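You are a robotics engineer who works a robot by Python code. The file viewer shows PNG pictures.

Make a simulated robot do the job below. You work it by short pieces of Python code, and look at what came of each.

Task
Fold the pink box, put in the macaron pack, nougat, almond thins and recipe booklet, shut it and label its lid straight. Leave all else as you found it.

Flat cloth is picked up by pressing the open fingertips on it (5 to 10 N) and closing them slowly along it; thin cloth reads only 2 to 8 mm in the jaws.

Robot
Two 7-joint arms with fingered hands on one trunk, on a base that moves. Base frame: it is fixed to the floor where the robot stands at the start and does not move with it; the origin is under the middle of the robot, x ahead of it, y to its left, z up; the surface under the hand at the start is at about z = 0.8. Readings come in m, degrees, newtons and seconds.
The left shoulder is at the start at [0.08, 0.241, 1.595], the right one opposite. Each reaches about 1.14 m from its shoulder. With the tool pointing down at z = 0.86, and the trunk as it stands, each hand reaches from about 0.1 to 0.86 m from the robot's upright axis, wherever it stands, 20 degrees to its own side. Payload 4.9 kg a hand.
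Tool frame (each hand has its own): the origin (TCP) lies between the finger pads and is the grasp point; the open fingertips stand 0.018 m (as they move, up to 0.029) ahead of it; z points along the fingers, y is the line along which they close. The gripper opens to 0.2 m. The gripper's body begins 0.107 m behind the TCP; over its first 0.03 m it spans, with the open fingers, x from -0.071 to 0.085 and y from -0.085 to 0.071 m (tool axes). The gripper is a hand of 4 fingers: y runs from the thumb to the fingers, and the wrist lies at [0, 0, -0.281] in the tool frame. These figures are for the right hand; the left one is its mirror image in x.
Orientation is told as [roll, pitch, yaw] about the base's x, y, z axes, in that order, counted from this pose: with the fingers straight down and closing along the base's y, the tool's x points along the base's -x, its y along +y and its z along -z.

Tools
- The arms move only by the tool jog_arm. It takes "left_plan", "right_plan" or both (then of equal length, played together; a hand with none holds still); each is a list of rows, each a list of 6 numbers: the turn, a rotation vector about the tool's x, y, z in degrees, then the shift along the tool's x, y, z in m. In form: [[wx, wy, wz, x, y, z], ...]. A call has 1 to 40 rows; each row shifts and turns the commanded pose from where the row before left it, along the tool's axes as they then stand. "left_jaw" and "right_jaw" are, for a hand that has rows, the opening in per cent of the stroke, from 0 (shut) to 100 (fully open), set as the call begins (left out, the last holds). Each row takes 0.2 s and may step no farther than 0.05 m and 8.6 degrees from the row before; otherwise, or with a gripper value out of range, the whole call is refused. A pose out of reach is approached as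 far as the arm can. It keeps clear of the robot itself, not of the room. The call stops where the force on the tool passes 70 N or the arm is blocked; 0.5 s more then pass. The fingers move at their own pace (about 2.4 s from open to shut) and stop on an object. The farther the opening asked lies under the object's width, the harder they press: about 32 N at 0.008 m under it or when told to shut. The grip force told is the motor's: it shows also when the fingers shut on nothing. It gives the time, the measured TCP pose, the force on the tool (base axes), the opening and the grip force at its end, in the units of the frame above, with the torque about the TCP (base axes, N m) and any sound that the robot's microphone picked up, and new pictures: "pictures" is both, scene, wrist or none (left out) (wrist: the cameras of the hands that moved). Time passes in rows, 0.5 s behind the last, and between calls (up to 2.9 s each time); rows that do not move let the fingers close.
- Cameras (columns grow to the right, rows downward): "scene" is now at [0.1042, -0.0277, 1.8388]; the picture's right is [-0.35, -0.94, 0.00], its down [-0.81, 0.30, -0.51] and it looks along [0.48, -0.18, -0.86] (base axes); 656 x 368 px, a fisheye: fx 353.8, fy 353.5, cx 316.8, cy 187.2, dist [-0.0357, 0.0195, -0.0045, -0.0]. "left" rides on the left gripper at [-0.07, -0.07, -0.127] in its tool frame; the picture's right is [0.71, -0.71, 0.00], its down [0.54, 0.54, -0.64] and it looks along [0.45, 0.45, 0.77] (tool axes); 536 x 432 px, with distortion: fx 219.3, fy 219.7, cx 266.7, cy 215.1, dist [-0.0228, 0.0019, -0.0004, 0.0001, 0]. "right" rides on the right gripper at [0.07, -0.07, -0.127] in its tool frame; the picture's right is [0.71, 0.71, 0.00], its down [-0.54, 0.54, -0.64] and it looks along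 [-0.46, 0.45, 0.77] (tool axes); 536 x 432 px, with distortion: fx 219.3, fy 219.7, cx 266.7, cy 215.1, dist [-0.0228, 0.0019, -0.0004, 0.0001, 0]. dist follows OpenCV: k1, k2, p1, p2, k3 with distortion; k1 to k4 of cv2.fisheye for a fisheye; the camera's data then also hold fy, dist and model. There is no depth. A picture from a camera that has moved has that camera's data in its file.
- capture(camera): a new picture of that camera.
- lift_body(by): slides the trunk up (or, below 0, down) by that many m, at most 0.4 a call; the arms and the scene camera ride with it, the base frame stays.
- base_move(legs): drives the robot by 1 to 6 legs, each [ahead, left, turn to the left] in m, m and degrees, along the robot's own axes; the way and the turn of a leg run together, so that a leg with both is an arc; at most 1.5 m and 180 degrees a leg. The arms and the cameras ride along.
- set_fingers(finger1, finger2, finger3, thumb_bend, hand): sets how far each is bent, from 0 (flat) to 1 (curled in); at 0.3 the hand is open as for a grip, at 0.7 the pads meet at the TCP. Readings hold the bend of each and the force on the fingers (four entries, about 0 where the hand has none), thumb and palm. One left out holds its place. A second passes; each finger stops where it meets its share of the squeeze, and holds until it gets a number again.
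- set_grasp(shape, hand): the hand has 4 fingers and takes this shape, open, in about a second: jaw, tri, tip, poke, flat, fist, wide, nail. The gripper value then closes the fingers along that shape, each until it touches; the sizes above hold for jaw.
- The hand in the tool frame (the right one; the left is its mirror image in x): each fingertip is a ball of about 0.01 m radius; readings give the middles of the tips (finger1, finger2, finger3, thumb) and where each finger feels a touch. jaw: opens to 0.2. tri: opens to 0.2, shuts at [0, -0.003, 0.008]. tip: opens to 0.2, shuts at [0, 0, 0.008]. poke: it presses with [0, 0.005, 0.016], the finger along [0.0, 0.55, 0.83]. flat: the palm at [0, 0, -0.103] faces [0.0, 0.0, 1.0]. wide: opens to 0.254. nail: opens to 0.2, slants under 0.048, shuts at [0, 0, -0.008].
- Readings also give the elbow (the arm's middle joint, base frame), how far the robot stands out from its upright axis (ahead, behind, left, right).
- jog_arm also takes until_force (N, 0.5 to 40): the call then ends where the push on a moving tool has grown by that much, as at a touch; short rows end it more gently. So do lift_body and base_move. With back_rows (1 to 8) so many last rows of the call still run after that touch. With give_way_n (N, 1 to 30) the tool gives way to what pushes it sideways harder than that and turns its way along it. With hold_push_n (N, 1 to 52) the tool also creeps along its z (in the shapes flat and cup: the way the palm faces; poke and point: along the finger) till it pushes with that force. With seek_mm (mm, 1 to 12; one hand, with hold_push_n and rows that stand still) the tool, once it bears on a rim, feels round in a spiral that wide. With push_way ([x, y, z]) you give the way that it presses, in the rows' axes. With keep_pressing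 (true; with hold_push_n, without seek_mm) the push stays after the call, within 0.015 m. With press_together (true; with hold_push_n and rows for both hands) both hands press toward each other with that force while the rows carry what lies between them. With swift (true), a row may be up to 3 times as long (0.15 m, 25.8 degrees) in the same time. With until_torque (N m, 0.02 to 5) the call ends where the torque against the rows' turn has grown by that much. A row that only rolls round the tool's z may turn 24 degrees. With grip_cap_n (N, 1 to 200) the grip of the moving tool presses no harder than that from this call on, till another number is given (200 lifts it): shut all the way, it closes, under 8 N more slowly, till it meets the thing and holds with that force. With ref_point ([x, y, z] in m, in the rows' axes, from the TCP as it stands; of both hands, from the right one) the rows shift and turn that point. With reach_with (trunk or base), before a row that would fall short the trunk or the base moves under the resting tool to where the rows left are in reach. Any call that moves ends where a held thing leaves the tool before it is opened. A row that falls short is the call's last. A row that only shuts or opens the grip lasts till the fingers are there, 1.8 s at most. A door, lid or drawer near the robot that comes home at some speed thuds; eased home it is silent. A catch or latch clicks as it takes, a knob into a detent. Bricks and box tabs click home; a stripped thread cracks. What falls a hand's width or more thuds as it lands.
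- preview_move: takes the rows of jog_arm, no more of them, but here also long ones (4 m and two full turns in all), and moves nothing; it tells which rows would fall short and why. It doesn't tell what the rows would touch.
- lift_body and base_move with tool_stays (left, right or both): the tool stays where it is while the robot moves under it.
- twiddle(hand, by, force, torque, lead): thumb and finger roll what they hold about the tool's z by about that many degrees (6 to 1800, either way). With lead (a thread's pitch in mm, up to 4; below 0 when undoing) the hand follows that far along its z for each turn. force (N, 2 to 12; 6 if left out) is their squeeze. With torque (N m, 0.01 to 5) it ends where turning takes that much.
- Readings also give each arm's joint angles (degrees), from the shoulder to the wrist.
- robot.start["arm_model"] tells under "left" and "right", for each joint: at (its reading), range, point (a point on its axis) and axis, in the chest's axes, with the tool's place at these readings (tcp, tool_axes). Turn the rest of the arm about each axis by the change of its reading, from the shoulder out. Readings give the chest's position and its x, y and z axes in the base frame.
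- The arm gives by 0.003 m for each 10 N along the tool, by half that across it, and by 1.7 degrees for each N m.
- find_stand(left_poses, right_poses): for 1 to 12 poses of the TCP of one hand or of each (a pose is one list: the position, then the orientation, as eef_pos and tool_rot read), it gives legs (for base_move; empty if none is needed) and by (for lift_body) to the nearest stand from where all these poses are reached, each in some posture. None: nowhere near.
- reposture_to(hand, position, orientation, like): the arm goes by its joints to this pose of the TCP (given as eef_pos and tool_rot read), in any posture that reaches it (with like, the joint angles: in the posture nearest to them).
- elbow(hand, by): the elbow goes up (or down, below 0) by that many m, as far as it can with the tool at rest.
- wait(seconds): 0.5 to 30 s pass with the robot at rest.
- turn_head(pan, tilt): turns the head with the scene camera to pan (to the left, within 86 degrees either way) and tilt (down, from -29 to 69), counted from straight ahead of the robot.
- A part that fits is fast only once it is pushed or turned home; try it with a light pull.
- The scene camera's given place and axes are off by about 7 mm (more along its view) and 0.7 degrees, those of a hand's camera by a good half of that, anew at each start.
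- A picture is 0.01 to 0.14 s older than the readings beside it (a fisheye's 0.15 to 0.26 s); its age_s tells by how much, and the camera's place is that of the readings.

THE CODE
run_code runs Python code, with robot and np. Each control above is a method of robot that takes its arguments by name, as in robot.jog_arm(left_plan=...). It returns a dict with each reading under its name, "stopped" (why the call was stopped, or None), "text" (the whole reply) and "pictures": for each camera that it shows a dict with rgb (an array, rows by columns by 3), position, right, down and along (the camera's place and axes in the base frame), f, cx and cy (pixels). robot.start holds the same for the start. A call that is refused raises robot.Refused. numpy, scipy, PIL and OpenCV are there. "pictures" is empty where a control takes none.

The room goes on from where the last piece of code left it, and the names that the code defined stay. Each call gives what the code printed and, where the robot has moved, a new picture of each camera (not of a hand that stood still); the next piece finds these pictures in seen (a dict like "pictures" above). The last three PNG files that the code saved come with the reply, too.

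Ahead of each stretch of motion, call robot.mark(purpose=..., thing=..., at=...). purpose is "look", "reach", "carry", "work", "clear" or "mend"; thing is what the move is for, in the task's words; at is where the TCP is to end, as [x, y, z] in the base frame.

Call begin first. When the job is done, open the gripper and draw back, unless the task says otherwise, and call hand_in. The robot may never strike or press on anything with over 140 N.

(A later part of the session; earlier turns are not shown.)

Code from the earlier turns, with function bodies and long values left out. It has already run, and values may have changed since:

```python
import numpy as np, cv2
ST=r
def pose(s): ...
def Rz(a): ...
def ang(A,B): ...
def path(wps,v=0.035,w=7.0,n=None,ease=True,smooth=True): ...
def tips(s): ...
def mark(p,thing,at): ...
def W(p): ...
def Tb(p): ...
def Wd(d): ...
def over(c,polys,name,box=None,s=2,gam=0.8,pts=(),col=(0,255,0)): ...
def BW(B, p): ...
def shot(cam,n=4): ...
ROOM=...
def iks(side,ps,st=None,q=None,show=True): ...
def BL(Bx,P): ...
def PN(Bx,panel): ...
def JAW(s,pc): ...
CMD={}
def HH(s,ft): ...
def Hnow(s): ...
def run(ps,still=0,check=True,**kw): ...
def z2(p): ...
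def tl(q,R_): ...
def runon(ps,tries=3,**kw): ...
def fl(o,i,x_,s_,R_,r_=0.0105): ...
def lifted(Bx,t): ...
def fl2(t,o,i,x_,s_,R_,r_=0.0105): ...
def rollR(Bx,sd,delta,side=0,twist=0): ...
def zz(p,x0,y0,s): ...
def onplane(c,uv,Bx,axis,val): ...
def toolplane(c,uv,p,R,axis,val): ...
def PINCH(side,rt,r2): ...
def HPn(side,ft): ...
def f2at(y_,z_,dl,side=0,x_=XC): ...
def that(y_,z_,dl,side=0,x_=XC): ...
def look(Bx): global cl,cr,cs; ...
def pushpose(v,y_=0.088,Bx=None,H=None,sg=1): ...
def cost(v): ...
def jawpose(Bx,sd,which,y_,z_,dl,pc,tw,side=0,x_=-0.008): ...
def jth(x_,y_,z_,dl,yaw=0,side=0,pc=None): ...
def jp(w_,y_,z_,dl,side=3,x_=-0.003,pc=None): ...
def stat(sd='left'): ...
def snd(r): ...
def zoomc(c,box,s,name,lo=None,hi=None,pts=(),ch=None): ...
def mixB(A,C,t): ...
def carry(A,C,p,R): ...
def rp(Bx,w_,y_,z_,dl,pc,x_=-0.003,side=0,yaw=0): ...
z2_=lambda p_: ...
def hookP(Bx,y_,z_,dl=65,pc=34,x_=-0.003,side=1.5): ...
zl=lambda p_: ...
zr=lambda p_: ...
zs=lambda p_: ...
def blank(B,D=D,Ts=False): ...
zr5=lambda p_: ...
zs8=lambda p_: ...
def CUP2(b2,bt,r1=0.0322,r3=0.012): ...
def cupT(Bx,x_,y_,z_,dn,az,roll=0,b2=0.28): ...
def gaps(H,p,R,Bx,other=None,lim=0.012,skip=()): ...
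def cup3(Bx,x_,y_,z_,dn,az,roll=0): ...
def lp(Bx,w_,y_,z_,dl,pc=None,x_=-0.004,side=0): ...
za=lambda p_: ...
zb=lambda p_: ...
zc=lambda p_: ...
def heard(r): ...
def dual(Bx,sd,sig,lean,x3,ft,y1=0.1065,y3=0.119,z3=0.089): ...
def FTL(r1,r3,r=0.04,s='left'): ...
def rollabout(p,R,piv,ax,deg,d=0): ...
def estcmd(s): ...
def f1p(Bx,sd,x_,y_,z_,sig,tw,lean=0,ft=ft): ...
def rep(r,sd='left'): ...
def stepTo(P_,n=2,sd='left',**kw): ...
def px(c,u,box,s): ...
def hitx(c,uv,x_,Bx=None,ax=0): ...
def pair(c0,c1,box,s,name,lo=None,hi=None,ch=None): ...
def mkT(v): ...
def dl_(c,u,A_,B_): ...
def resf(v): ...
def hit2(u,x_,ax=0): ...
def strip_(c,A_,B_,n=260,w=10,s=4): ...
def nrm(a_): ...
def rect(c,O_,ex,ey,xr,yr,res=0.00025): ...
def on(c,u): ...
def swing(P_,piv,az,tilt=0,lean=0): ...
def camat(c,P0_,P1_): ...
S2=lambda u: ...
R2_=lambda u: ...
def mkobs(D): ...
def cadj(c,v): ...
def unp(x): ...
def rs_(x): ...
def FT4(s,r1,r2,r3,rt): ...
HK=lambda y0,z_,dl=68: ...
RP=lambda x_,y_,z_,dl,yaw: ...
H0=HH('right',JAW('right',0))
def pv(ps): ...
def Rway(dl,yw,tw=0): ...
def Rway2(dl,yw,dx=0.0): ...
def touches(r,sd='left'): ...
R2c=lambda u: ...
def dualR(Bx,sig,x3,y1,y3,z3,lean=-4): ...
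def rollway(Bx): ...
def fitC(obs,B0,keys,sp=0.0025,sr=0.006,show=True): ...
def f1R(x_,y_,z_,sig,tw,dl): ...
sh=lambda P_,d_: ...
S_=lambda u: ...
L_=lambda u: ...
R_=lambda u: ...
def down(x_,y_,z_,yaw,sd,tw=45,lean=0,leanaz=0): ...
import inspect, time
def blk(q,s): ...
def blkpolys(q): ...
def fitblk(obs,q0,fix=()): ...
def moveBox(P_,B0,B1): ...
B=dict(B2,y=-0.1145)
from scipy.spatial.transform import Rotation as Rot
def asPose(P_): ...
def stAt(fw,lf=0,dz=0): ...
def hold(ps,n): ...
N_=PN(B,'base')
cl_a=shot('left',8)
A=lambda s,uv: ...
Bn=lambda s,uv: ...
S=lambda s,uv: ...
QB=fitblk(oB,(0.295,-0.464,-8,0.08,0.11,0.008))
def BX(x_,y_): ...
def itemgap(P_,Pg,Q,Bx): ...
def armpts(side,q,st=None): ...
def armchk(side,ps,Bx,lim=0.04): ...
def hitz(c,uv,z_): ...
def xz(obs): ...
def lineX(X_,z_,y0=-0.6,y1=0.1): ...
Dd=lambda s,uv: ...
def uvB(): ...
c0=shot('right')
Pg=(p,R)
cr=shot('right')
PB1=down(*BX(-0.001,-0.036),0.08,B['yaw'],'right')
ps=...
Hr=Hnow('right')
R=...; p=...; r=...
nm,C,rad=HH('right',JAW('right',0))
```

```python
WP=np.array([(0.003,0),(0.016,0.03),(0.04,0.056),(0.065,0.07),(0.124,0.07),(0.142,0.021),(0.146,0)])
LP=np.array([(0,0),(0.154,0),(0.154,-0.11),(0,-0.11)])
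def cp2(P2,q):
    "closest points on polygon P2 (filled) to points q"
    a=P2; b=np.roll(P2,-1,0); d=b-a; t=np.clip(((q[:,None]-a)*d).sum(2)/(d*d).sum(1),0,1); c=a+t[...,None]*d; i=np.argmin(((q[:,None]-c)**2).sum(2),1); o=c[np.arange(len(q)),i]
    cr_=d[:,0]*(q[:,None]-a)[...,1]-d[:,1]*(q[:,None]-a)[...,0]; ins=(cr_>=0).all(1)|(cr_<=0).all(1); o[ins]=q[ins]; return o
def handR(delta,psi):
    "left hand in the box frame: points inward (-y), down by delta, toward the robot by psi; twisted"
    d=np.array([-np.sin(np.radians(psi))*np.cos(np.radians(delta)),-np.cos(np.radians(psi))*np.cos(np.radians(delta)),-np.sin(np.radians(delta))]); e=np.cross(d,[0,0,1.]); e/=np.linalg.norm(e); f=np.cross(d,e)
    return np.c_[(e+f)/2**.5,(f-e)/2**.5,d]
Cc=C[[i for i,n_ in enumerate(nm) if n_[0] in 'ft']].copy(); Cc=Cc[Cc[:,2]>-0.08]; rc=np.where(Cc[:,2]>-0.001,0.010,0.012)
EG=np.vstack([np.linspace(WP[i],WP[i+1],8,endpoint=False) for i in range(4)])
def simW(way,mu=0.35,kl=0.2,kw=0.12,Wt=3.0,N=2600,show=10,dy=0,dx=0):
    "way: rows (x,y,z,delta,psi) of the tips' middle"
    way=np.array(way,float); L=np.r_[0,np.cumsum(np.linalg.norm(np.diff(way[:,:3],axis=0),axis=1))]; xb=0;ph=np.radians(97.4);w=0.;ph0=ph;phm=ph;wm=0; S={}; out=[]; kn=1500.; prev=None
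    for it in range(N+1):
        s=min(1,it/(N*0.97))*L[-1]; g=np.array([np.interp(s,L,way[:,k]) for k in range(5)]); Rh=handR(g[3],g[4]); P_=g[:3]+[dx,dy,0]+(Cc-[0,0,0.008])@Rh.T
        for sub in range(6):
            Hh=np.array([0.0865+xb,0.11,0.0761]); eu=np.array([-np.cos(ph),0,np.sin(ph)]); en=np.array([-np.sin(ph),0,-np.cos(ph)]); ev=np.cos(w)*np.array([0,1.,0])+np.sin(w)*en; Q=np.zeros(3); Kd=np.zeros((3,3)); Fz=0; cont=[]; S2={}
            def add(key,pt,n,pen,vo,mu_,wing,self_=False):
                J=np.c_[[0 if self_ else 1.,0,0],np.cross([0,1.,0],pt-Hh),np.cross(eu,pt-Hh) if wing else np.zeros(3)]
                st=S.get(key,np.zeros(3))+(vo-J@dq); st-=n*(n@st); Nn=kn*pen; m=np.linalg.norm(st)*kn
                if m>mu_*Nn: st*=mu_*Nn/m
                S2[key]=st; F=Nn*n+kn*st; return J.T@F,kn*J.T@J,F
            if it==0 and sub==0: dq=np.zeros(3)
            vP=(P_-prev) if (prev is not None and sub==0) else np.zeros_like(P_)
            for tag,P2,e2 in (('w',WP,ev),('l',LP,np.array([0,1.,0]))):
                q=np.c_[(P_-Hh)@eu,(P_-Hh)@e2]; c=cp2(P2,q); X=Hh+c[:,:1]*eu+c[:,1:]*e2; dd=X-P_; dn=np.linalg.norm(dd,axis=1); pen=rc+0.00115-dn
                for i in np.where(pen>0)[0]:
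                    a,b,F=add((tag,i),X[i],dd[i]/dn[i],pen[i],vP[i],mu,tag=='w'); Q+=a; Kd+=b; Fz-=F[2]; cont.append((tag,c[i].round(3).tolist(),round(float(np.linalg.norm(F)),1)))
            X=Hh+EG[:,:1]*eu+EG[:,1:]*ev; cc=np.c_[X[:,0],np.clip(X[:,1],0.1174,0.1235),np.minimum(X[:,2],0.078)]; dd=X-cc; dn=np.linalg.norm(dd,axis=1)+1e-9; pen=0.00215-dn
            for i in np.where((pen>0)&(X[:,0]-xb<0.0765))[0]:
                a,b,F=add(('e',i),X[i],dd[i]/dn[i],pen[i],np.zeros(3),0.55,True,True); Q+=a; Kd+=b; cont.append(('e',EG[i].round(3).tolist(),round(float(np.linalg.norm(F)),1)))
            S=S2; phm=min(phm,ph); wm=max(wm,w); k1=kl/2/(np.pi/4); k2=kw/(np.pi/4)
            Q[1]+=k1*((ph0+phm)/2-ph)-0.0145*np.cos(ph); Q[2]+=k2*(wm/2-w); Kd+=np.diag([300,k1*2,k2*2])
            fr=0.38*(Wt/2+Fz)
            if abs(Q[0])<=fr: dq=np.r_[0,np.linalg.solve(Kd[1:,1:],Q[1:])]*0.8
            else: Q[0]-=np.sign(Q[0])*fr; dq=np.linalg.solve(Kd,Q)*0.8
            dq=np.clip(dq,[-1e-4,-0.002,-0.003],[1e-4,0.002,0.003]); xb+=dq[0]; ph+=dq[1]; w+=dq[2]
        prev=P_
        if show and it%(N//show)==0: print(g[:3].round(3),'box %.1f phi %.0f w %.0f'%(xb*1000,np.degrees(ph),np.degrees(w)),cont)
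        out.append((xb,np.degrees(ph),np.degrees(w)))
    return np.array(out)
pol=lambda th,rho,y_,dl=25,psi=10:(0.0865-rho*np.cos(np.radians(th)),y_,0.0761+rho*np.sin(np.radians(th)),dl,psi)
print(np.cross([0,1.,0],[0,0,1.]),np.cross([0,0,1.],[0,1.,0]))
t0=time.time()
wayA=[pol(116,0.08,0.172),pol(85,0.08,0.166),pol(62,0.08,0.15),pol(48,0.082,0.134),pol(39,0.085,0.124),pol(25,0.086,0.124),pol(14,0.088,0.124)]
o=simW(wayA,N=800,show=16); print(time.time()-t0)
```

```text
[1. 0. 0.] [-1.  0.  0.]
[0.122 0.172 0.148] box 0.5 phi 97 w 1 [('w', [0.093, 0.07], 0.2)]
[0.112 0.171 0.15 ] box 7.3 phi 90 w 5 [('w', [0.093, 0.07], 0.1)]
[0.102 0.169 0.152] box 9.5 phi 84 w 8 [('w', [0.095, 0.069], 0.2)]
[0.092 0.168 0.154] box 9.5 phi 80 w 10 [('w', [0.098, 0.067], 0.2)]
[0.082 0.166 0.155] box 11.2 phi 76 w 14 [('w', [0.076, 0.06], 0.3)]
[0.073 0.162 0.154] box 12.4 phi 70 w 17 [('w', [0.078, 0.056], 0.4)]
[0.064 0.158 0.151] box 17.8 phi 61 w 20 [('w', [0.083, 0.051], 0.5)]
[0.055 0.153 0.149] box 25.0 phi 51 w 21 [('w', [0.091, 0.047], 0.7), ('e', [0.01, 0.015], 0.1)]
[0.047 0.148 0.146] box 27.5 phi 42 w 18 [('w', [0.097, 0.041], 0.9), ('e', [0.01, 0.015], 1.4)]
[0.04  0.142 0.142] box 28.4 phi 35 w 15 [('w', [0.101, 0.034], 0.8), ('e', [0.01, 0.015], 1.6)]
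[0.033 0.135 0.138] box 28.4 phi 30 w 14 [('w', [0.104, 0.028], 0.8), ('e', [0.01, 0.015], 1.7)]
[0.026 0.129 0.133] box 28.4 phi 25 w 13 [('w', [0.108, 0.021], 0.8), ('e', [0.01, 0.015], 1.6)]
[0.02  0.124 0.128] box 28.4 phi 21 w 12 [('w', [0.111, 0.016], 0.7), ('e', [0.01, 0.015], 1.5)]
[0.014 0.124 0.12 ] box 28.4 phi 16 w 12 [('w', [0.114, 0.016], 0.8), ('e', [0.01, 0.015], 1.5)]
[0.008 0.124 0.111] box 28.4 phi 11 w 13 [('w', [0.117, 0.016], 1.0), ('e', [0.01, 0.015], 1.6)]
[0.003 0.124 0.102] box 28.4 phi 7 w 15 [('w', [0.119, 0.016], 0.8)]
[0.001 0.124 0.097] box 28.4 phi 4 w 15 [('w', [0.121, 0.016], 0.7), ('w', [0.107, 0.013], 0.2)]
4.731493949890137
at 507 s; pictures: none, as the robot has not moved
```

```python
def handR(delta,psi,tw=45):
    d=np.array([-np.sin(np.radians(psi))*np.cos(np.radians(delta)),-np.cos(np.radians(psi))*np.cos(np.radians(delta)),-np.sin(np.radians(delta))]); e=np.cross(d,[0,0,1.]); e/=np.linalg.norm(e); f=np.cross(d,e); t=np.radians(tw)
    return np.c_[np.cos(t)*e+np.sin(t)*f,np.cos(t)*f-np.sin(t)*e,d]
def finger(rt=0.0115):
    K=np.array([(rt,0.008),(0.024,-0.015),(0.047,-0.049),(0.054,-0.086)]); P_=np.vstack([np.linspace(K[i],K[i+1],n_,endpoint=False) for i,n_ in enumerate((9,14,12))]); return P_
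FG=finger(); Cc=np.vstack([np.c_[FG[:,0]*a,FG[:,0]*b,FG[:,1]] for a,b in ((1,0),(0,1),(-1,0),(0,-1))]); rc=np.interp(Cc[:,2],[-0.05,0.008],[0.012,0.010]); FI=np.repeat(np.arange(4),len(FG))
def cr3(a,b): return np.array([a[1]*b[2]-a[2]*b[1],a[2]*b[0]-a[0]*b[2],a[0]*b[1]-a[1]*b[0]])
def simW(way,mu=0.35,kl=0.2,kw=0.12,Wt=3.0,N=400,show=10,dy=0,dx=0,dz=0,tw=45,sub=5):
    way=np.array(way,float); L=np.r_[0,np.cumsum(np.linalg.norm(np.diff(way[:,:3],axis=0),axis=1)+np.abs(np.diff(way[:,4]))*3e-4)]; xb=0;ph=np.radians(97.4);w=0.;ph0=ph;phm=ph;wm=0; S={}; out=[]; kn=1000.; prev=None; sb=0; dq=np.zeros(3); Y=np.array([0,1.,0])
    for it in range(N+1):
        s=it/N*L[-1]; g=np.array([np.interp(s,L,way[:,k]) for k in range(5)]); Rh=handR(g[3],g[4],tw); P_=g[:3]+[dx,dy,dz]+(Cc-[0,0,0.008])@Rh.T
        for sb_ in range(sub):
            Hh=np.array([0.0865+xb,0.11,0.0761]); eu=np.array([-np.cos(ph),0,np.sin(ph)]); en=np.array([-np.sin(ph),0,-np.cos(ph)]); ev=np.cos(w)*Y+np.sin(w)*en; Q=np.zeros(3); Kd=np.zeros((3,3)); Fz=0; cont=[]; S2={}
            def add(key,pt,n,pen,vo,mu_,wing,self_=False):
                J=np.array([[0 if self_ else 1.,0,0],cr3(Y,pt-Hh),cr3(eu,pt-Hh) if wing else np.zeros(3)]).T
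                st=S.get(key,np.zeros(3))+(vo-J@dq); st-=n*(n@st); Nn=kn*pen; m=np.linalg.norm(st)*kn
                if m>mu_*Nn: st*=mu_*Nn/m
                S2[key]=st; F=Nn*n+kn*st; return J.T@F,kn*J.T@(J if m<mu_*Nn*1.0 else 0.15*J+0.85*np.outer(n,n)@J),F
            vP=(P_-prev) if (prev is not None and sb_==0) else np.zeros_like(P_)
            for tag,P2,e2 in (('w',WP,ev),('l',LP,Y)):
                q=np.c_[(P_-Hh)@eu,(P_-Hh)@e2]; c=cp2(P2,q); X=Hh+c[:,:1]*eu+c[:,1:]*e2; dd=X-P_; dn=np.linalg.norm(dd,axis=1)+1e-9; pen=(rc+0.00115-dn)
                for k in range(4):
                    i=k*len(FG)+np.argmax(pen[FI==k])
                    if pen[i]>0: a,b,F=add((tag,k),X[i],dd[i]/dn[i],pen[i],vP[i],mu,tag=='w'); Q+=a; Kd+=b; Fz-=F[2]; cont.append((tag+str(k),c[i].round(3).tolist(),round(float(np.linalg.norm(F)),1)))
            X=Hh+EG[:,:1]*eu+EG[:,1:]*ev; cc=np.c_[X[:,0],np.clip(X[:,1],0.1174,0.1235),np.minimum(X[:,2],0.078)]; dd=X-cc; dn=np.linalg.norm(dd,axis=1)+1e-9; pen=np.where(X[:,0]-xb<0.0765,0.00215-dn,-1); i=np.argmax(pen)
            if pen[i]>0: a,b,F=add('e',X[i],dd[i]/dn[i],pen[i],np.zeros(3),0.55,True,True); Q+=a; Kd+=b; cont.append(('e',EG[i].round(3).tolist(),round(float(np.linalg.norm(F)),1)))
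            S=S2; phm=min(phm,ph); wm=max(wm,w); k1=kl/2/(np.pi/4); k2=kw/(np.pi/4); fr=max(0.05,0.38*(Wt/2+Fz)); sb=np.clip(sb-dq[0]*2000,-fr,fr)
            Q[0]+=sb; Q[1]+=k1*((ph0+phm)/2-ph)-0.0145*np.cos(ph); Q[2]+=k2*(wm/2-w); Kd+=np.diag([2000,k1*2,k2*2])
            dq=np.linalg.solve(Kd,Q)*0.9; dq/=max(1,np.abs(dq/[3e-4,0.004,0.006]).max()); xb+=dq[0]; ph+=dq[1]; w+=dq[2]
        prev=P_
        if show and it%(N//show)==0: print(g[:3].round(3),'box %.1f phi %.0f w %.0f'%(xb*1000,np.degrees(ph),np.degrees(w)),cont)
        out.append((xb,np.degrees(ph),np.degrees(w)))
    return np.array(out)
t0=time.time()
def mk(dl,psi,pts): return [pol(th,rho,y_,dl,psi) for th,rho,y_ in pts]
wayB=mk(25,-35,[(112,0.085,0.19),(95,0.085,0.175),(80,0.085,0.15),(66,0.085,0.128),(58,0.085,0.125),(40,0.085,0.125),(20,0.085,0.125)])
o=simW(wayB,show=16,tw=0); print(time.time()-t0)
```

```text
[0.118 0.19  0.155] box 0.0 phi 98 w 2 [('w0', [0.084, 0.07], 3.3)]
[0.11  0.185 0.157] box 0.0 phi 102 w 20 [('w0', [0.086, 0.07], 1.4)]
[0.102 0.18  0.159] box 0.0 phi 100 w 28 [('w0', [0.087, 0.07], 1.2)]
[0.093 0.174 0.161] box -0.0 phi 99 w 36 [('w0', [0.089, 0.07], 1.1)]
[0.087 0.167 0.16 ] box 0.0 phi 98 w 44 [('w0', [0.09, 0.07], 1.3)]
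[0.08  0.159 0.16 ] box -0.0 phi 97 w 52 [('w0', [0.089, 0.07], 1.3)]
[0.073 0.152 0.16 ] box -0.0 phi 96 w 59 [('w0', [0.09, 0.07], 1.3)]
[0.067 0.144 0.158] box -0.0 phi 94 w 66 [('w0', [0.089, 0.07], 1.3)]
[0.06  0.137 0.156] box -0.1 phi 91 w 73 [('w0', [0.079, 0.042], 2.4)]
[0.053 0.13  0.154] box -0.2 phi 88 w 83 [('w0', [0.08, 0.041], 2.8)]
[0.045 0.126 0.15 ] box -1.2 phi 83 w 88 [('w0', [0.08, 0.04], 3.0)]
[0.037 0.125 0.144] box -2.0 phi 77 w 90 [('w0', [0.079, 0.04], 2.9), ('w3', [0.087, 0.026], 0.2)]
[0.03  0.125 0.138] box -2.3 phi 71 w 90 [('w0', [0.079, 0.04], 2.9), ('w3', [0.085, 0.025], 0.2)]
[0.022 0.125 0.131] box -4.2 phi 65 w 90 [('w0', [0.079, 0.04], 2.9), ('w3', [0.084, 0.025], 0.2)]
[0.017 0.125 0.123] box -4.1 phi 59 w 90 [('w0', [0.079, 0.04], 2.9), ('w3', [0.081, 0.024], 0.2)]
[0.012 0.125 0.114] box -4.2 phi 52 w 90 [('w0', [0.079, 0.04], 2.9), ('w3', [0.08, 0.024], 0.2)]
[0.007 0.125 0.105] box -4.5 phi 47 w 90 [('w0', [0.079, 0.042], 2.9), ('w3', [0.078, 0.026], 0.1)]
2.002545118331909
at 507 s; pictures: none, as the robot has not moved
```

```python
PW1=[(113,0.092,0.215),(108,0.092,0.195),(95,0.092,0.177),(81,0.092,0.15),(68,0.092,0.129),(62,0.092,0.125)]
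PW2=[(50,0.092,0.125),(36,0.092,0.125),(22,0.092,0.125)]
wayB=mk(25,-35,PW1+PW2); o=simW(wayB,show=12,tw=0,N=360)
def summ(o):
    i=np.argmax(o[:,1]<66); return 'w@66 %.0f, phi max %.0f, end: box %.0f phi %.0f w %.0f'%(o[i,2],o[:,1].max(),o[-1,0]*1000,o[-1,1],o[-1,2])
for kw_ in (dict(kl=0.14),dict(kl=0.28),dict(kw=0.08),dict(kw=0.17),dict(mu=0.25),dict(mu=0.6),dict(dy=0.003),dict(dy=-0.003),dict(dx=0.006),dict(dx=-0.006),dict(Wt=2.0)):
    print(kw_,summ(simW(wayB,show=0,tw=0,N=300,**kw_)))
```

```text
[0.122 0.215 0.161] box 0.0 phi 98 w 0 []
[0.117 0.2   0.163] box 0.0 phi 98 w 0 []
[0.108 0.189 0.165] box 0.0 phi 101 w 17 [('w0', [0.092, 0.07], 1.3)]
[0.096 0.178 0.167] box 0.0 phi 100 w 32 [('w0', [0.095, 0.07], 1.2)]
[0.086 0.166 0.167] box 0.0 phi 97 w 44 [('w0', [0.097, 0.07], 1.3)]
[0.076 0.154 0.167] box 0.0 phi 96 w 57 [('w0', [0.097, 0.07], 1.3)]
[0.065 0.143 0.165] box -0.0 phi 93 w 67 [('w0', [0.097, 0.07], 1.4)]
[0.055 0.132 0.162] box -0.1 phi 89 w 81 [('w0', [0.087, 0.041], 2.6)]
[0.042 0.125 0.157] box -1.6 phi 82 w 90 [('w0', [0.087, 0.04], 2.9), ('w3', [0.096, 0.027], 0.2)]
[0.029 0.125 0.148] box -3.2 phi 74 w 90 [('w0', [0.087, 0.041], 2.9), ('w3', [0.093, 0.026], 0.2)]
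[0.018 0.125 0.137] box -3.6 phi 65 w 90 [('w0', [0.087, 0.041], 2.9), ('w3', [0.091, 0.025], 0.2)]
[0.009 0.125 0.124] box -4.0 phi 56 w 90 [('w0', [0.086, 0.042], 2.8), ('w3', [0.088, 0.026], 0.1)]
[0.001 0.125 0.111] box -4.0 phi 48 w 90 [('w0', [0.086, 0.045], 2.7), ('w3', [0.086, 0.029], 0.1)]
{'kl': 0.14} w@66 90, phi max 104, end: box -3 phi 49 w 90
{'kl': 0.28} w@66 90, phi max 103, end: box -2 phi 59 w 91
{'kw': 0.08} w@66 0, phi max 103, end: box -0 phi 72 w 89
{'kw': 0.17} w@66 89, phi max 103, end: box -5 phi 48 w 89
{'mu': 0.25} w@66 65, phi max 98, end: box -6 phi 17 w 36
{'mu': 0.6} w@66 90, phi max 108, end: box -5 phi 52 w 90
{'dy': 0.003} w@66 86, phi max 103, end: box -5 phi 48 w 86
{'dy': -0.003} w@66 93, phi max 106, end: box -1 phi 66 w 93
{'dx': 0.006} w@66 90, phi max 103, end: box -1 phi 49 w 90
{'dx': -0.006} w@66 90, phi max 106, end: box -4 phi 55 w 91
{'Wt': 2.0} w@66 90, phi max 103, end: box -4 phi 50 w 90
at 507 s; pictures: none, as the robot has not moved
```

```python
o=simW(wayB,show=12,tw=0,N=300,mu=0.25)
for psi in (-45,):
    PW1=[(112,0.092,0.225),(105,0.092,0.198),(92,0.092,0.178),(80,0.092,0.152),(68,0.092,0.131),(62,0.092,0.126)]
    PW2=[(50,0.092,0.126),(36,0.092,0.126),(22,0.092,0.126)]
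    wayC=mk(25,psi,PW1+PW2); o=simW(wayC,show=12,tw=0,N=300)
    for kw_ in (dict(kl=0.14),dict(kl=0.28),dict(kw=0.08),dict(kw=0.17),dict(mu=0.25),dict(mu=0.6),dict(dy=0.003),dict(dy=-0.003),dict(dx=0.006),dict(dx=-0.006),dict(Wt=2.0)):
        print(kw_,summ(simW(wayC,show=0,tw=0,N=300,**kw_)))
```

```text
[0.122 0.215 0.161] box 0.0 phi 98 w 0 []
[0.117 0.2   0.163] box 0.0 phi 98 w 0 []
[0.108 0.189 0.165] box -0.0 phi 97 w 14 [('w0', [0.094, 0.07], 0.9)]
[0.096 0.178 0.167] box -0.0 phi 95 w 29 [('w0', [0.099, 0.07], 1.1)]
[0.086 0.166 0.167] box -0.0 phi 94 w 43 [('w0', [0.1, 0.07], 1.2)]
[0.076 0.154 0.167] box -0.0 phi 93 w 55 [('w0', [0.101, 0.07], 1.3)]
[0.065 0.143 0.165] box -0.1 phi 90 w 66 [('w0', [0.101, 0.07], 1.3)]
[0.055 0.132 0.162] box -0.2 phi 75 w 68 [('w0', [0.094, 0.023], 4.0)]
[0.042 0.125 0.157] box -2.7 phi 61 w 63 [('w0', [0.134, 0.044], 6.5), ('l0', [0.095, 0.0], 1.2), ('e', [0.011, 0.019], 1.2)]
[0.029 0.125 0.148] box -6.0 phi 52 w 57 [('w0', [0.094, 0.008], 6.5), ('l0', [0.094, 0.0], 1.8), ('e', [0.01, 0.015], 1.1)]
[0.018 0.125 0.137] box -6.2 phi 36 w 39 [('w0', [0.094, 0.002], 0.8), ('l0', [0.094, 0.0], 0.5), ('e', [0.008, 0.011], 1.2)]
[0.009 0.125 0.124] box -6.3 phi 27 w 35 [('w0', [0.094, 0.003], 0.9), ('l0', [0.094, 0.0], 0.4), ('e', [0.01, 0.015], 1.2)]
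[0.001 0.125 0.111] box -6.3 phi 17 w 36 [('w0', [0.095, 0.003], 0.5), ('w1', [0.085, 0.016], 0.8), ('l0', [0.095, 0.0], 0.2), ('e', [0.01, 0.015], 1.2)]
[0.121 0.225 0.161] box 0.0 phi 98 w 0 []
[0.115 0.21  0.163] box 0.0 phi 98 w 0 []
[0.108 0.196 0.165] box 0.0 phi 100 w 5 [('w0', [0.091, 0.07], 2.7)]
[0.097 0.185 0.167] box 0.1 phi 109 w 33 [('w0', [0.087, 0.07], 1.6)]
[0.086 0.173 0.168] box 0.1 phi 106 w 46 [('w0', [0.087, 0.07], 1.4)]
[0.076 0.16  0.167] box 0.1 phi 103 w 59 [('w0', [0.088, 0.07], 1.4)]
[0.066 0.147 0.165] box 0.0 phi 100 w 70 [('w0', [0.088, 0.07], 1.5)]
[0.056 0.135 0.162] box -0.1 phi 95 w 80 [('w0', [0.082, 0.049], 2.2)]
[0.044 0.126 0.158] box -1.1 phi 89 w 91 [('w0', [0.082, 0.048], 2.6)]
[0.03  0.126 0.149] box -1.2 phi 80 w 91 [('w0', [0.082, 0.05], 2.5)]
[0.019 0.126 0.137] box -1.1 phi 72 w 91 [('w0', [0.081, 0.052], 2.3)]
[0.009 0.126 0.125] box -1.0 phi 66 w 91 [('w0', [0.079, 0.057], 2.2)]
[0.001 0.126 0.111] box -1.1 phi 61 w 91 [('w0', [0.075, 0.064], 2.0)]
{'kl': 0.14} w@66 91, phi max 110, end: box -0 phi 59 w 91
{'kl': 0.28} w@66 91, phi max 109, end: box -1 phi 65 w 91
{'kw': 0.08} w@66 0, phi max 109, end: box -0 phi 77 w 88
{'kw': 0.17} w@66 90, phi max 110, end: box -4 phi 54 w 90
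{'mu': 0.25} w@66 0, phi max 109, end: box -1 phi 74 w 87
{'mu': 0.6} w@66 91, phi max 111, end: box -4 phi 56 w 91
{'dy': 0.003} w@66 88, phi max 108, end: box -1 phi 59 w 88
{'dy': -0.003} w@66 94, phi max 110, end: box -0 phi 64 w 94
{'dx': 0.006} w@66 91, phi max 109, end: box -0 phi 54 w 91
{'dx': -0.006} w@66 0, phi max 99, end: box -0 phi 89 w 0
{'Wt': 2.0} w@66 91, phi max 110, end: box -3 phi 59 w 91
at 507 s; pictures: none, as the robot has not moved
```

```python
def handAt(ph,w,s,psi,dl=25,u=0.097,gap=0.0):
    "tips' middle so that the inboard finger's link touches the wing's edge s behind its tip"
    ph_,w_=np.radians(ph),np.radians(w); eu=np.array([-np.cos(ph_),0,np.sin(ph_)]); en=np.array([-np.sin(ph_),0,-np.cos(ph_)]); E=np.array([0.0865,0.11,0.0761])+u*eu+0.07*(np.cos(w_)*np.array([0,1,0])+np.sin(w_)*en)
    Rh=handR(dl,psi,0); a=Rh@np.array([0.0115,0,0]); b=Rh@np.array([0.047,0,-0.057]); t=(b-a)/np.linalg.norm(b-a); n=np.cross(t,eu); n/=np.linalg.norm(n); n*=np.sign(n[1])
    M=E+n*(0.0115+gap)-(a+s*t); return (*M,dl,psi)
def mkway(p0,p1,yf,s1=0.036,th_end=24,dl=25):
    W1=[handAt(97.4,0,0.014,p0,dl,gap=0.022),handAt(97.4,0,0.014,p0,dl)]+[handAt(97.4-3*k,w_,0.014+(s1-0.014)*k,p0+(p1-p0)*k,dl) for w_,k in ((20,0.15),(40,0.4),(60,0.7),(78,1))]
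    M=np.array(W1[-1][:3])-[0.0865,0,0.0761]; rho=np.hypot(M[0],M[2]); th=np.degrees(np.arctan2(M[2],-M[0]))
    return W1+[pol(th-4,rho,yf,dl,p1)]+[pol(t_,rho,yf,dl,p1) for t_ in np.linspace(th-4,th_end,5)[1:]]
tests=(dict(kl=0.14),dict(kl=0.26),dict(kw=0.2),dict(mu=0.25),dict(mu=0.6),dict(dy=0.003),dict(dy=-0.003),dict(dx=0.006),dict(dx=-0.006))
wayD=mkway(-25,-46,0.127,0.040); print(np.round(wayD,3)); o=simW(wayD,show=12,tw=0,N=300,kl=0.18)
for kw_ in tests: print(kw_,summ(simW(wayD,show=0,tw=0,N=300,**{'kl':0.18,**kw_})))
```

```text
[[  0.137   0.207   0.165  25.    -25.   ]
 [  0.126   0.188   0.167  25.    -25.   ]
 [  0.105   0.184   0.168  25.    -28.15 ]
 [  0.087   0.172   0.168  25.    -33.4  ]
 [  0.076   0.155   0.166  25.    -39.7  ]
 [  0.072   0.138   0.164  25.    -46.   ]
 [  0.066   0.127   0.162  25.    -46.   ]
 [  0.047   0.127   0.155  25.    -46.   ]
 [  0.03    0.127   0.144  25.    -46.   ]
 [  0.016   0.127   0.13   25.    -46.   ]
 [  0.006   0.127   0.112  25.    -46.   ]]
[0.137 0.207 0.165] box 0.0 phi 98 w 0 []
[0.129 0.193 0.166] box 0.0 phi 98 w 0 []
[0.115 0.186 0.167] box -0.0 phi 94 w 6 [('w0', [0.098, 0.07], 0.6)]
[0.1   0.181 0.168] box -0.0 phi 90 w 18 [('w0', [0.102, 0.07], 0.8)]
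[0.087 0.172 0.168] box -0.0 phi 92 w 36 [('w0', [0.102, 0.07], 1.1)]
[0.078 0.159 0.167] box 0.1 phi 92 w 53 [('w0', [0.103, 0.07], 1.4)]
[0.074 0.145 0.165] box 0.1 phi 92 w 69 [('w0', [0.102, 0.07], 1.5)]
[0.068 0.13  0.163] box -0.1 phi 91 w 81 [('w0', [0.086, 0.029], 3.8)]
[0.054 0.127 0.158] box -1.2 phi 82 w 87 [('w0', [0.086, 0.029], 4.1)]
[0.039 0.127 0.15 ] box -3.5 phi 73 w 87 [('w0', [0.086, 0.029], 4.0)]
[0.025 0.127 0.139] box -5.0 phi 63 w 87 [('w0', [0.086, 0.029], 4.0)]
[0.014 0.127 0.127] box -5.8 phi 53 w 87 [('w0', [0.085, 0.029], 4.0)]
[0.006 0.127 0.112] box -6.3 phi 42 w 87 [('w0', [0.085, 0.029], 4.0)]
{'kl': 0.14} w@66 87, phi max 99, end: box -6 phi 42 w 87
{'kl': 0.26} w@66 88, phi max 98, end: box -6 phi 44 w 88
{'kw': 0.2} w@66 81, phi max 98, end: box -9 phi 42 w 85
{'mu': 0.25} w@66 86, phi max 98, end: box -7 phi 40 w 86
{'mu': 0.6} w@66 89, phi max 100, end: box -5 phi 47 w 89
{'dy': 0.003} w@66 82, phi max 98, end: box -6 phi 48 w 85
{'dy': -0.003} w@66 92, phi max 98, end: box -6 phi 42 w 92
{'dx': 0.006} w@66 85, phi max 98, end: box -2 phi 40 w 86
{'dx': -0.006} w@66 88, phi max 98, end: box -10 phi 44 w 88
at 507 s; pictures: none, as the robot has not moved
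```

```python
def handW(sd,g,k,Bx=None,tw=0):
    Bx=Bx or B; Rh=handR(g[3],g[4],tw); M=np.array(g[:3],float)
    if sd=='right':
        Mi=np.diag([1,-1,1.]); Rh=Mi@Rh@np.diag([-1,1,1.]); M=Mi@M
    Rh=Rh@Rz(90*k); Nn=PN(Bx,'base'); R_=Nn@Rh
    return (np.ravel(BW(Bx,M))-0.008*R_[:,2],R_)
wayD=mkway(-25,-46,0.1258,0.040,th_end=27)
ROOM['label']=((0.17,0.24,0.05),(0.36,0.39,0.095))
for sd in ('left','right'):
    print(sd,ST[sd+'_joint angles'])
    for k in range(4):
        P_=[handW(sd,wayD[i],k) for i in (0,6,10)]; cam=np.array([-0.07 if sd=='left' else 0.07,-0.07,0])
        print(' k',k,'cam dir (box)',(N_.T@P_[1][1]@cam).round(2),'turn from now',round(ang(pose(sd)[1],P_[0][1])))
        for Q_ in P_: iks(sd,[Q_])
```

```text
left [72.9, 69.5, -93.8, 127.2, 71.1, -99.3, 8.3]
 k 0 cam dir (box) [0.07 0.03 0.06] turn from now 162
left ik [ 87.  34. -85. 104.  91. -69. 117.] err 0.0
left ik [ 102.   47. -123.  129.   52.  -33.  164.] err 0.0
left ik [ 105.   54. -135.  129.   47.  -20.  167.] err 0.0042
 k 1 cam dir (box) [-0.03 -0.07  0.06] turn from now 92
left ik [ 86.  32. -84. 104.  89. -71.  27.] err 0.0001
left ik [ 105.   44. -123.  129.   54.  -35.   71.] err 0.0
left ik [ 105.   55. -136.  129.   42.  -20.   82.] err 0.0
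 k 2 cam dir (box) [-0.07 -0.03 -0.06] turn from now 68
left ik [ 87.  41. -92. 104.  96. -62. -63.] err 0.0001
left ik [ 104.   46. -123.  129.   53.  -34.  -18.] err 0.0001
left ik [ 104.   55. -136.  129.   40.  -19.   -6.] err 0.0
 k 3 cam dir (box) [ 0.03  0.07 -0.06] turn from now 123
left ik [  82.   61. -107.  104.  118.  -40. -161.] err 0.0
left ik [  85.   68. -128.  129.   10.  -17.  -48.] err 0.0
left ik [  92.   65. -138.  129.   -4.  -14.  -44.] err 0.0
right [35.7, 56.4, -102.1, 114.6, 54.4, -93.9, 37.4]
 k 0 cam dir (box) [ 0.07 -0.03  0.06] turn from now 163
right ik [ 87.  19. -77. 108.  78. -80. 119.] err 0.0
right ik [  54.   91. -145.  131.  -47.  -43.  -58.] err 0.0
right ik [  74.   74. -145.  131.  -44.  -32.  -84.] err 0.0
 k 1 cam dir (box) [ 0.03 -0.07 -0.06] turn from now 122
right ik [  70.   84. -127.  108.    1.   18.  -29.] err 0.0
right ik [  68.   80. -137.  131.  -36.  -31.    9.] err 0.0001
right ik [  78.   71. -143.  131.  -39.  -28.   -1.] err 0.0
 k 2 cam dir (box) [-0.07  0.03 -0.06] turn from now 68
right ik [  83.   61. -110.  108.  113.  -34.  -66.] err 0.0
right ik [  91.   56. -128.  131.   21.  -25.   23.] err 0.0
right ik [  98.   57. -140.  131.    6.  -20.   30.] err 0.0
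 k 3 cam dir (box) [-0.03  0.07  0.06] turn from now 93
right ik [ 90.  32. -91. 108.  87. -66.  31.] err 0.0
right ik [ 106.   41. -127.  131.   42.  -36.   79.] err 0.0
right ik [ 105.   51. -140.  131.   24.  -23.   97.] err 0.0
at 507 s; pictures: none, as the robot has not moved
```

```python
cl=shot('left',12); cl_b=cl; cs=shot('scene',12)
ba=(270,210,380,300); bb=(270,110,410,240); bc=(95,125,170,195)
over(cl_a,[],'a.png',box=ba,s=9,gam=0.55); over(cl_b,[],'b.png',box=bb,s=7,gam=0.55); over(cs,[],'s.png',box=bc,s=12,gam=0.55)
```

```text
at 507 s; pictures: a.png, b.png, s.png
```

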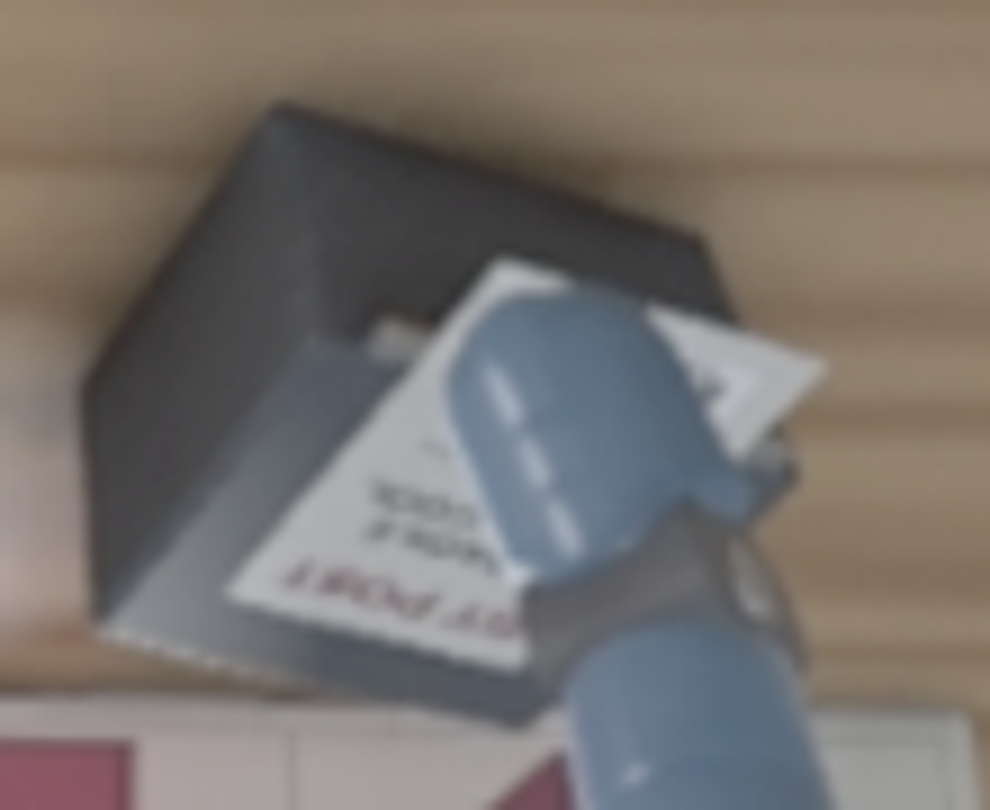

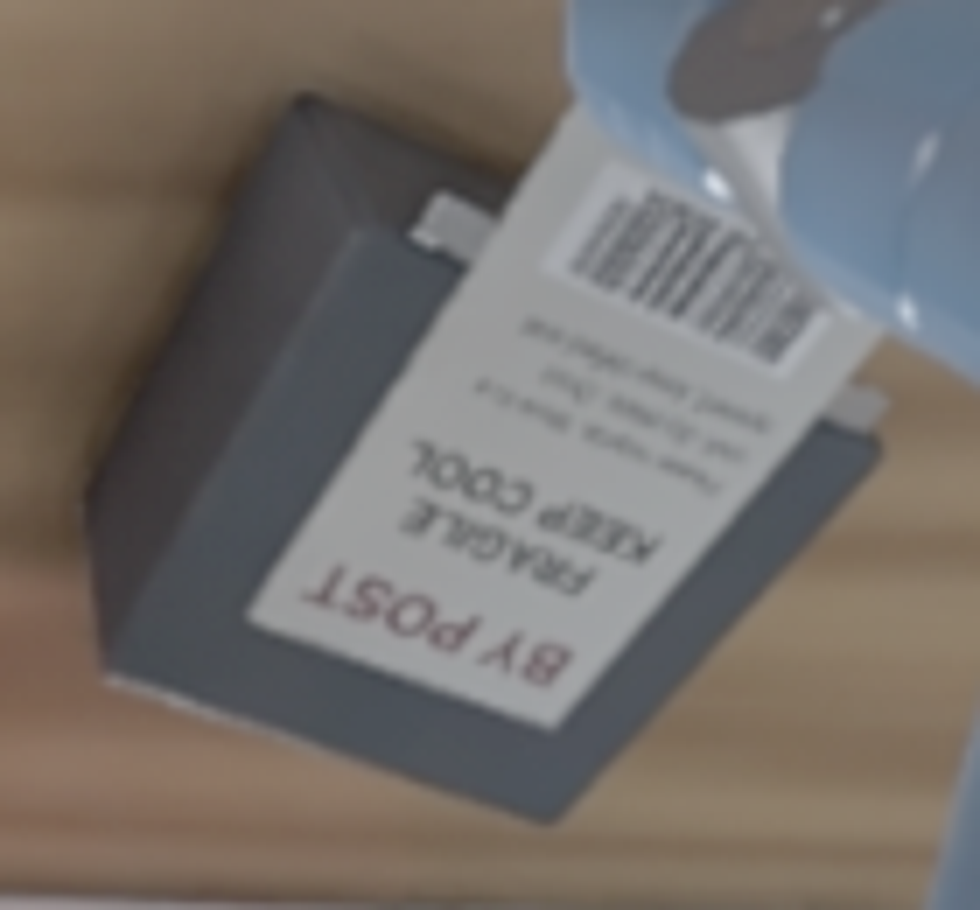

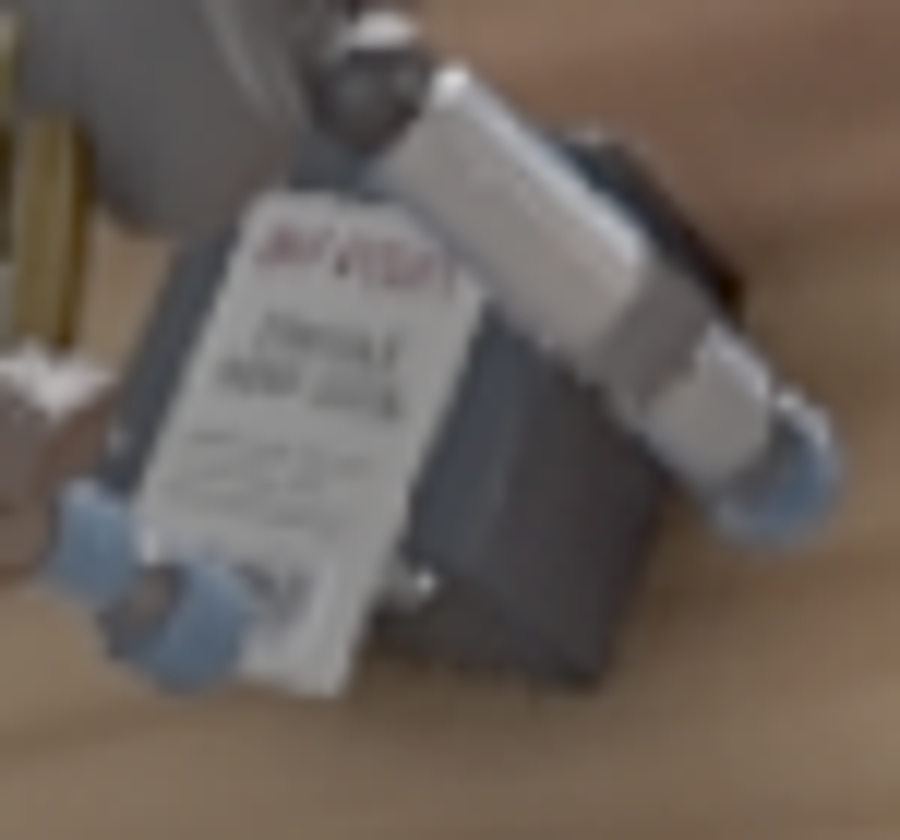

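```python
Aa=lambda s,uv:(cl_a,s,px(cl_a,uv,ba,9)); Bb=lambda s,uv:(cl_b,s,px(cl_b,uv,bb,7)); Sc=lambda s,uv:(cs,s,px(cs,uv,bc,12))
oD=[Aa((-1,-1,0),(280,98)),Aa((-1,1,0),(700,233)),Aa((1,-1,0),(82,390)),Aa((1,-1,1),(97,630)),Aa((1,1,1),(527,728)),Aa((-1,-1,1),(320,340)),Aa((-1,1,1),(800,472)),
    Bb((-1,-1,0),(303,90)),Bb((1,-1,0),(84,495)),Bb((1,-1,1),(103,680)),Bb((1,1,1),(553,828)),Bb((-1,-1,1),(358,228)),Bb((-1,1,1),(886,446))]
QD=fitblk(oD,(0.29,0.3,-20,0.12,0.12,0.085))
oL=[Aa((-1,-1,1),(497,255)),Aa((-1,1,1),(830,362)),Aa((1,-1,1),(222,598)),Bb((1,-1,1),(245,617)),Bb((1,1,1),(556,733)),Bb(((-1,-1,1),(1,-1,1)),(578,103)),Bb(((-1,1,1),(1,1,1)),(880,330))]
QL=fitblk(oL,(0.25,0.31,-20,0.113,0.076,QD[5]))
over(cl_b,blkpolys(QD)+blkpolys(QL)[1:2],'b.png',box=bb,s=6,gam=0.55); over(cs,blkpolys(QD)+blkpolys(QL)[1:2],'s.png',box=bc,s=10,gam=0.55)
print([Tb(blk(QL,(a,b,1))).round(3) for a,b in ((-1,-1),(-1,1),(1,1),(1,-1))]); print([Tb(blk(QD,(a,b,1))).round(3) for a,b in ((-1,-1),(-1,1),(1,1),(1,-1))])
```

```text
[  0.2744   0.2888 -22.5319   0.1065   0.1147   0.0721] [-0.3 -0.2  0.5 -0.4  0.3 -0.7  0.1 -0.2 -0.  -0.1  0.   0.  -0.1  0.2
 -0.9 -0.   0.1  0.8 -0.1  0.1 -0.  -0.3  0.8 -0.2 -0.2  0.4]
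[  0.2465   0.3006 -22.6468   0.1147   0.0758   0.0744] [ 0.6  0.8  0.1 -0.1  0.5 -0.6 -0.2  0.7 -0.5 -0.7 -0.8  0.5]
[array([0.179, 0.288, 0.077]), array([0.208, 0.358, 0.077]), array([0.314, 0.313, 0.077]), array([0.285, 0.244, 0.077])]
[array([0.203, 0.256, 0.075]), array([0.247, 0.362, 0.075]), array([0.346, 0.321, 0.075]), array([0.302, 0.215, 0.075])]
at 507 s; pictures: b.png, s.png
```

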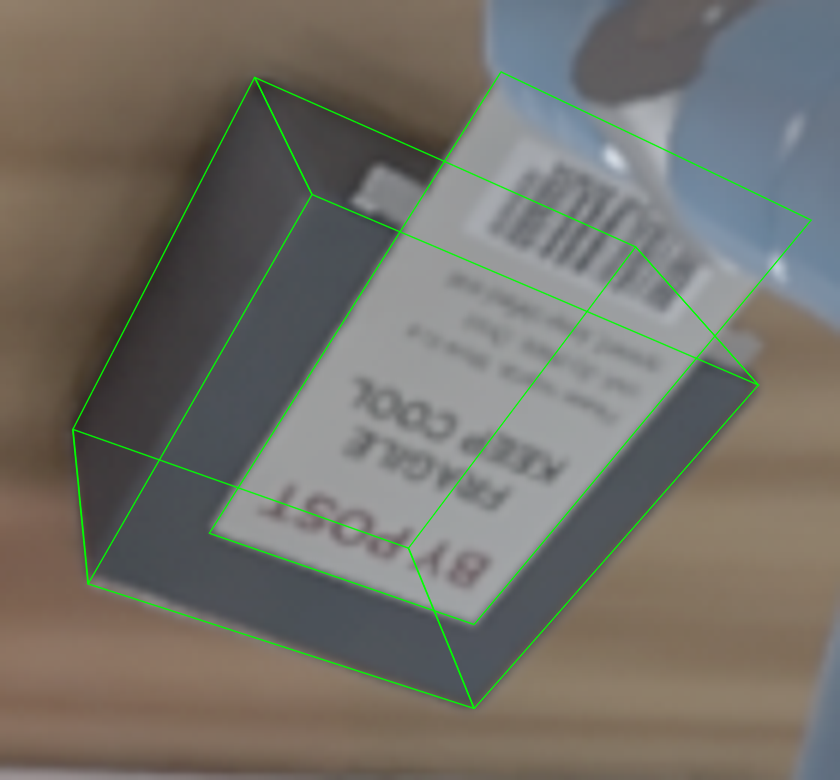

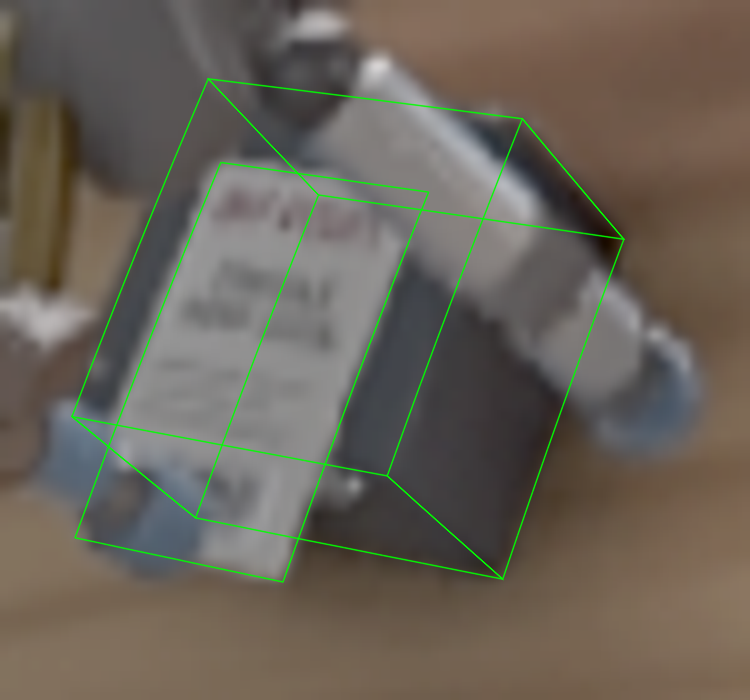

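```python
ROOM['disp']=((0.2,0.213,0),(0.348,0.364,0.076)); ROOM['label']=((0.177,0.24,0.07),(0.316,0.36,0.078))
def fwd(sd,pos,yaw,dl,k,tw=45):
    "hand pointing away from the robot (table yaw), down by dl; k picks the roll"
    d=np.array([np.cos(np.radians(yaw))*np.cos(np.radians(dl)),np.sin(np.radians(yaw))*np.cos(np.radians(dl)),-np.sin(np.radians(dl))]); e=np.cross(d,[0,0,1.]); e/=np.linalg.norm(e); f=np.cross(d,e)
    R_=np.c_[Wd(e),Wd(f),Wd(d)]@Rz(90*k+(tw if sd=='left' else -tw)); return (W(pos),R_)
for k in range(4): print(k,np.round(Tb(W([0,0,0])+fwd('left',[0,0,0],0,15,k)[1]@[-0.07,-0.07,0]),2),np.round(Tb(W([0,0,0])+fwd('right',[0,0,0],0,15,k)[1]@[0.07,-0.07,0]),2))
for fw in (0,-0.08,-0.14):
    st=stAt(fw); print('base',fw)
    for nm_,sd,ps in (('wing','left',[handW('left',wayD[i],1) for i in (0,6,10)]),('wing','right',[handW('right',wayD[i],3) for i in (0,6,10)]),
        ('pick','left',[fwd('left',[0.2,0.32,0.078],-22.6,15,0)]),('place','left',[fwd('left',[0.135,-0.138,0.11],0,20,0)]),('tuck','right',[down(0.1,-0.15,0.14,0,'right',lean=15)]),('lidtop','left',[down(0.22,-0.08,0.13,0,'left')])):
        for P_ in ps: print(nm_,end=' '); iks(sd,[P_],st)
```

```text
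0 [ 0.03 -0.    0.1 ] [0.03 0.   0.1 ]
1 [ 0.  -0.1  0. ] [ 0.  -0.1  0. ]
2 [-0.03  0.   -0.1 ] [-0.03 -0.   -0.1 ]
3 [-0.   0.1  0. ] [-0.   0.1  0. ]
base 0
wing left ik [ 86.  32. -84. 104.  89. -71.  27.] err 0.0001
wing left ik [ 105.   44. -123.  129.   54.  -35.   71.] err 0.0
wing left ik [ 105.   55. -136.  129.   42.  -20.   82.] err 0.0
wing right ik [ 90.  32. -91. 108.  87. -66.  31.] err 0.0
wing right ik [ 106.   41. -127.  131.   42.  -36.   79.] err 0.0
wing right ik [ 105.   51. -140.  131.   24.  -23.   97.] err 0.0
pick left ik [ 103.   73. -132.  111.  155.   -2.   35.] err 0.0879
place left ik [ -14.   83. -146.  125.   25. -113.  -63.] err 0.0414
tuck right ik [  36.   58. -108.  137.   41. -104.   54.] err 0.0
lidtop left ik [ 37.  60. -95. 115.  61. -98.  32.] err 0.0
base -0.08
wing left ik [ 70.  37. -74.  91.  93. -67.  25.] err 0.0
wing left ik [ 104.   22. -107.  119.   58.  -56.   53.] err 0.0
wing left ik [ 104.   41. -124.  121.   58.  -33.   63.] err 0.0
wing right ik [ 73.  35. -77.  96.  89. -64.  29.] err 0.0001
wing right ik [ 104.   23. -113.  122.   51.  -51.   61.] err 0.0
wing right ik [ 105.   38. -128.  123.   46.  -33.   72.] err 0.0
pick left ik [106.  -8. -50. 102.  67. -81.  54.] err 0.0001
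place left ik [  -2.   79. -145.  120.    8. -114.  -76.] err 0.0
tuck right ik [  35.   61. -102.  128.   44.  -99.   46.] err 0.0001
lidtop left ik [ 33.  63. -91. 102.  64. -95.  24.] err 0.0
base -0.14
wing left ik [ 59.  42. -68.  80.  97. -65.  21.] err 0.0002
wing left ik [ 83.  20. -87. 111.  58. -57.  51.] err 0.0
wing left ik [  98.   32. -112.  114.   62.  -41.   55.] err 0.0
wing right ik [ 61.  39. -70.  86.  92. -62.  26.] err 0.0
wing right ik [ 85.  20. -93. 114.  52. -53.  58.] err 0.0001
wing right ik [ 105.   24. -118.  117.   53.  -45.   57.] err 0.0
pick left ik [106.   0. -63.  96.  71. -68.  58.] err 0.0
place left ik [  -1.   83. -146.  116.    9. -105.  -76.] err 0.0001
tuck right ik [ 34.  62. -99. 120.  47. -95.  40.] err 0.0
lidtop left ik [ 29.  65. -88.  92.  65. -93.  17.] err 0.0
at 507 s; pictures: none, as the robot has not moved
```

```python
from scipy.spatial.transform import Slerp
def mixR(R0,R1,t): return Slerp([0,1],Rot.from_matrix([R0,R1]))(t).as_matrix()
B.update(x=0.183,y=-0.118); N_=PN(B,'base')
CMD.clear(); p,R=pose('right'); AR=handW('right',wayD[0],3); AL=handW('left',wayD[0],1)
P1=(np.ravel(BW(B,[-0.005,-0.20,0.16])),mixR(R,AR[1],0.25))
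ps=[(p,R)]*3+path([(p,R),(p+Wd([-0.001,0,0.035]),R),(np.ravel(BW(B,[-0.012,-0.06,0.13])),mixR(R,AR[1],0.03)),P1],n=9)
Hr=HH('right',JAW('right',57))
for i,P_ in enumerate(ps):
    g_=gaps(Hr,*P_,B,None,lim=0.015,skip=('table',))
    if g_: print(i,BL(B,P_[0]).round(3),g_)
print(pv({'right':ps}))
mark('clear','recipe booklet',P1[0])
r=runon({'right':ps},right_jaw=57); print(heard(r))
cs=shot('scene',8); over(cs,[],'s.png',box=(180,20,440,210),s=4)
```

```text
every row is in reach
  err right [0.9 0.6 1.2] 0.2
t 511.2 stopped: None
  right [ 0.1744 -0.3172  0.1652] F(table) [ 0.6  0.1 -0.3] w 0.1138 ff [0.1, 0.0, 0.0, 0.0, 0.0, 0.0] q [71, 57, -97, 129, 69, -91, 29]
[]
at 511 s; pictures: scene, right, s.png
```

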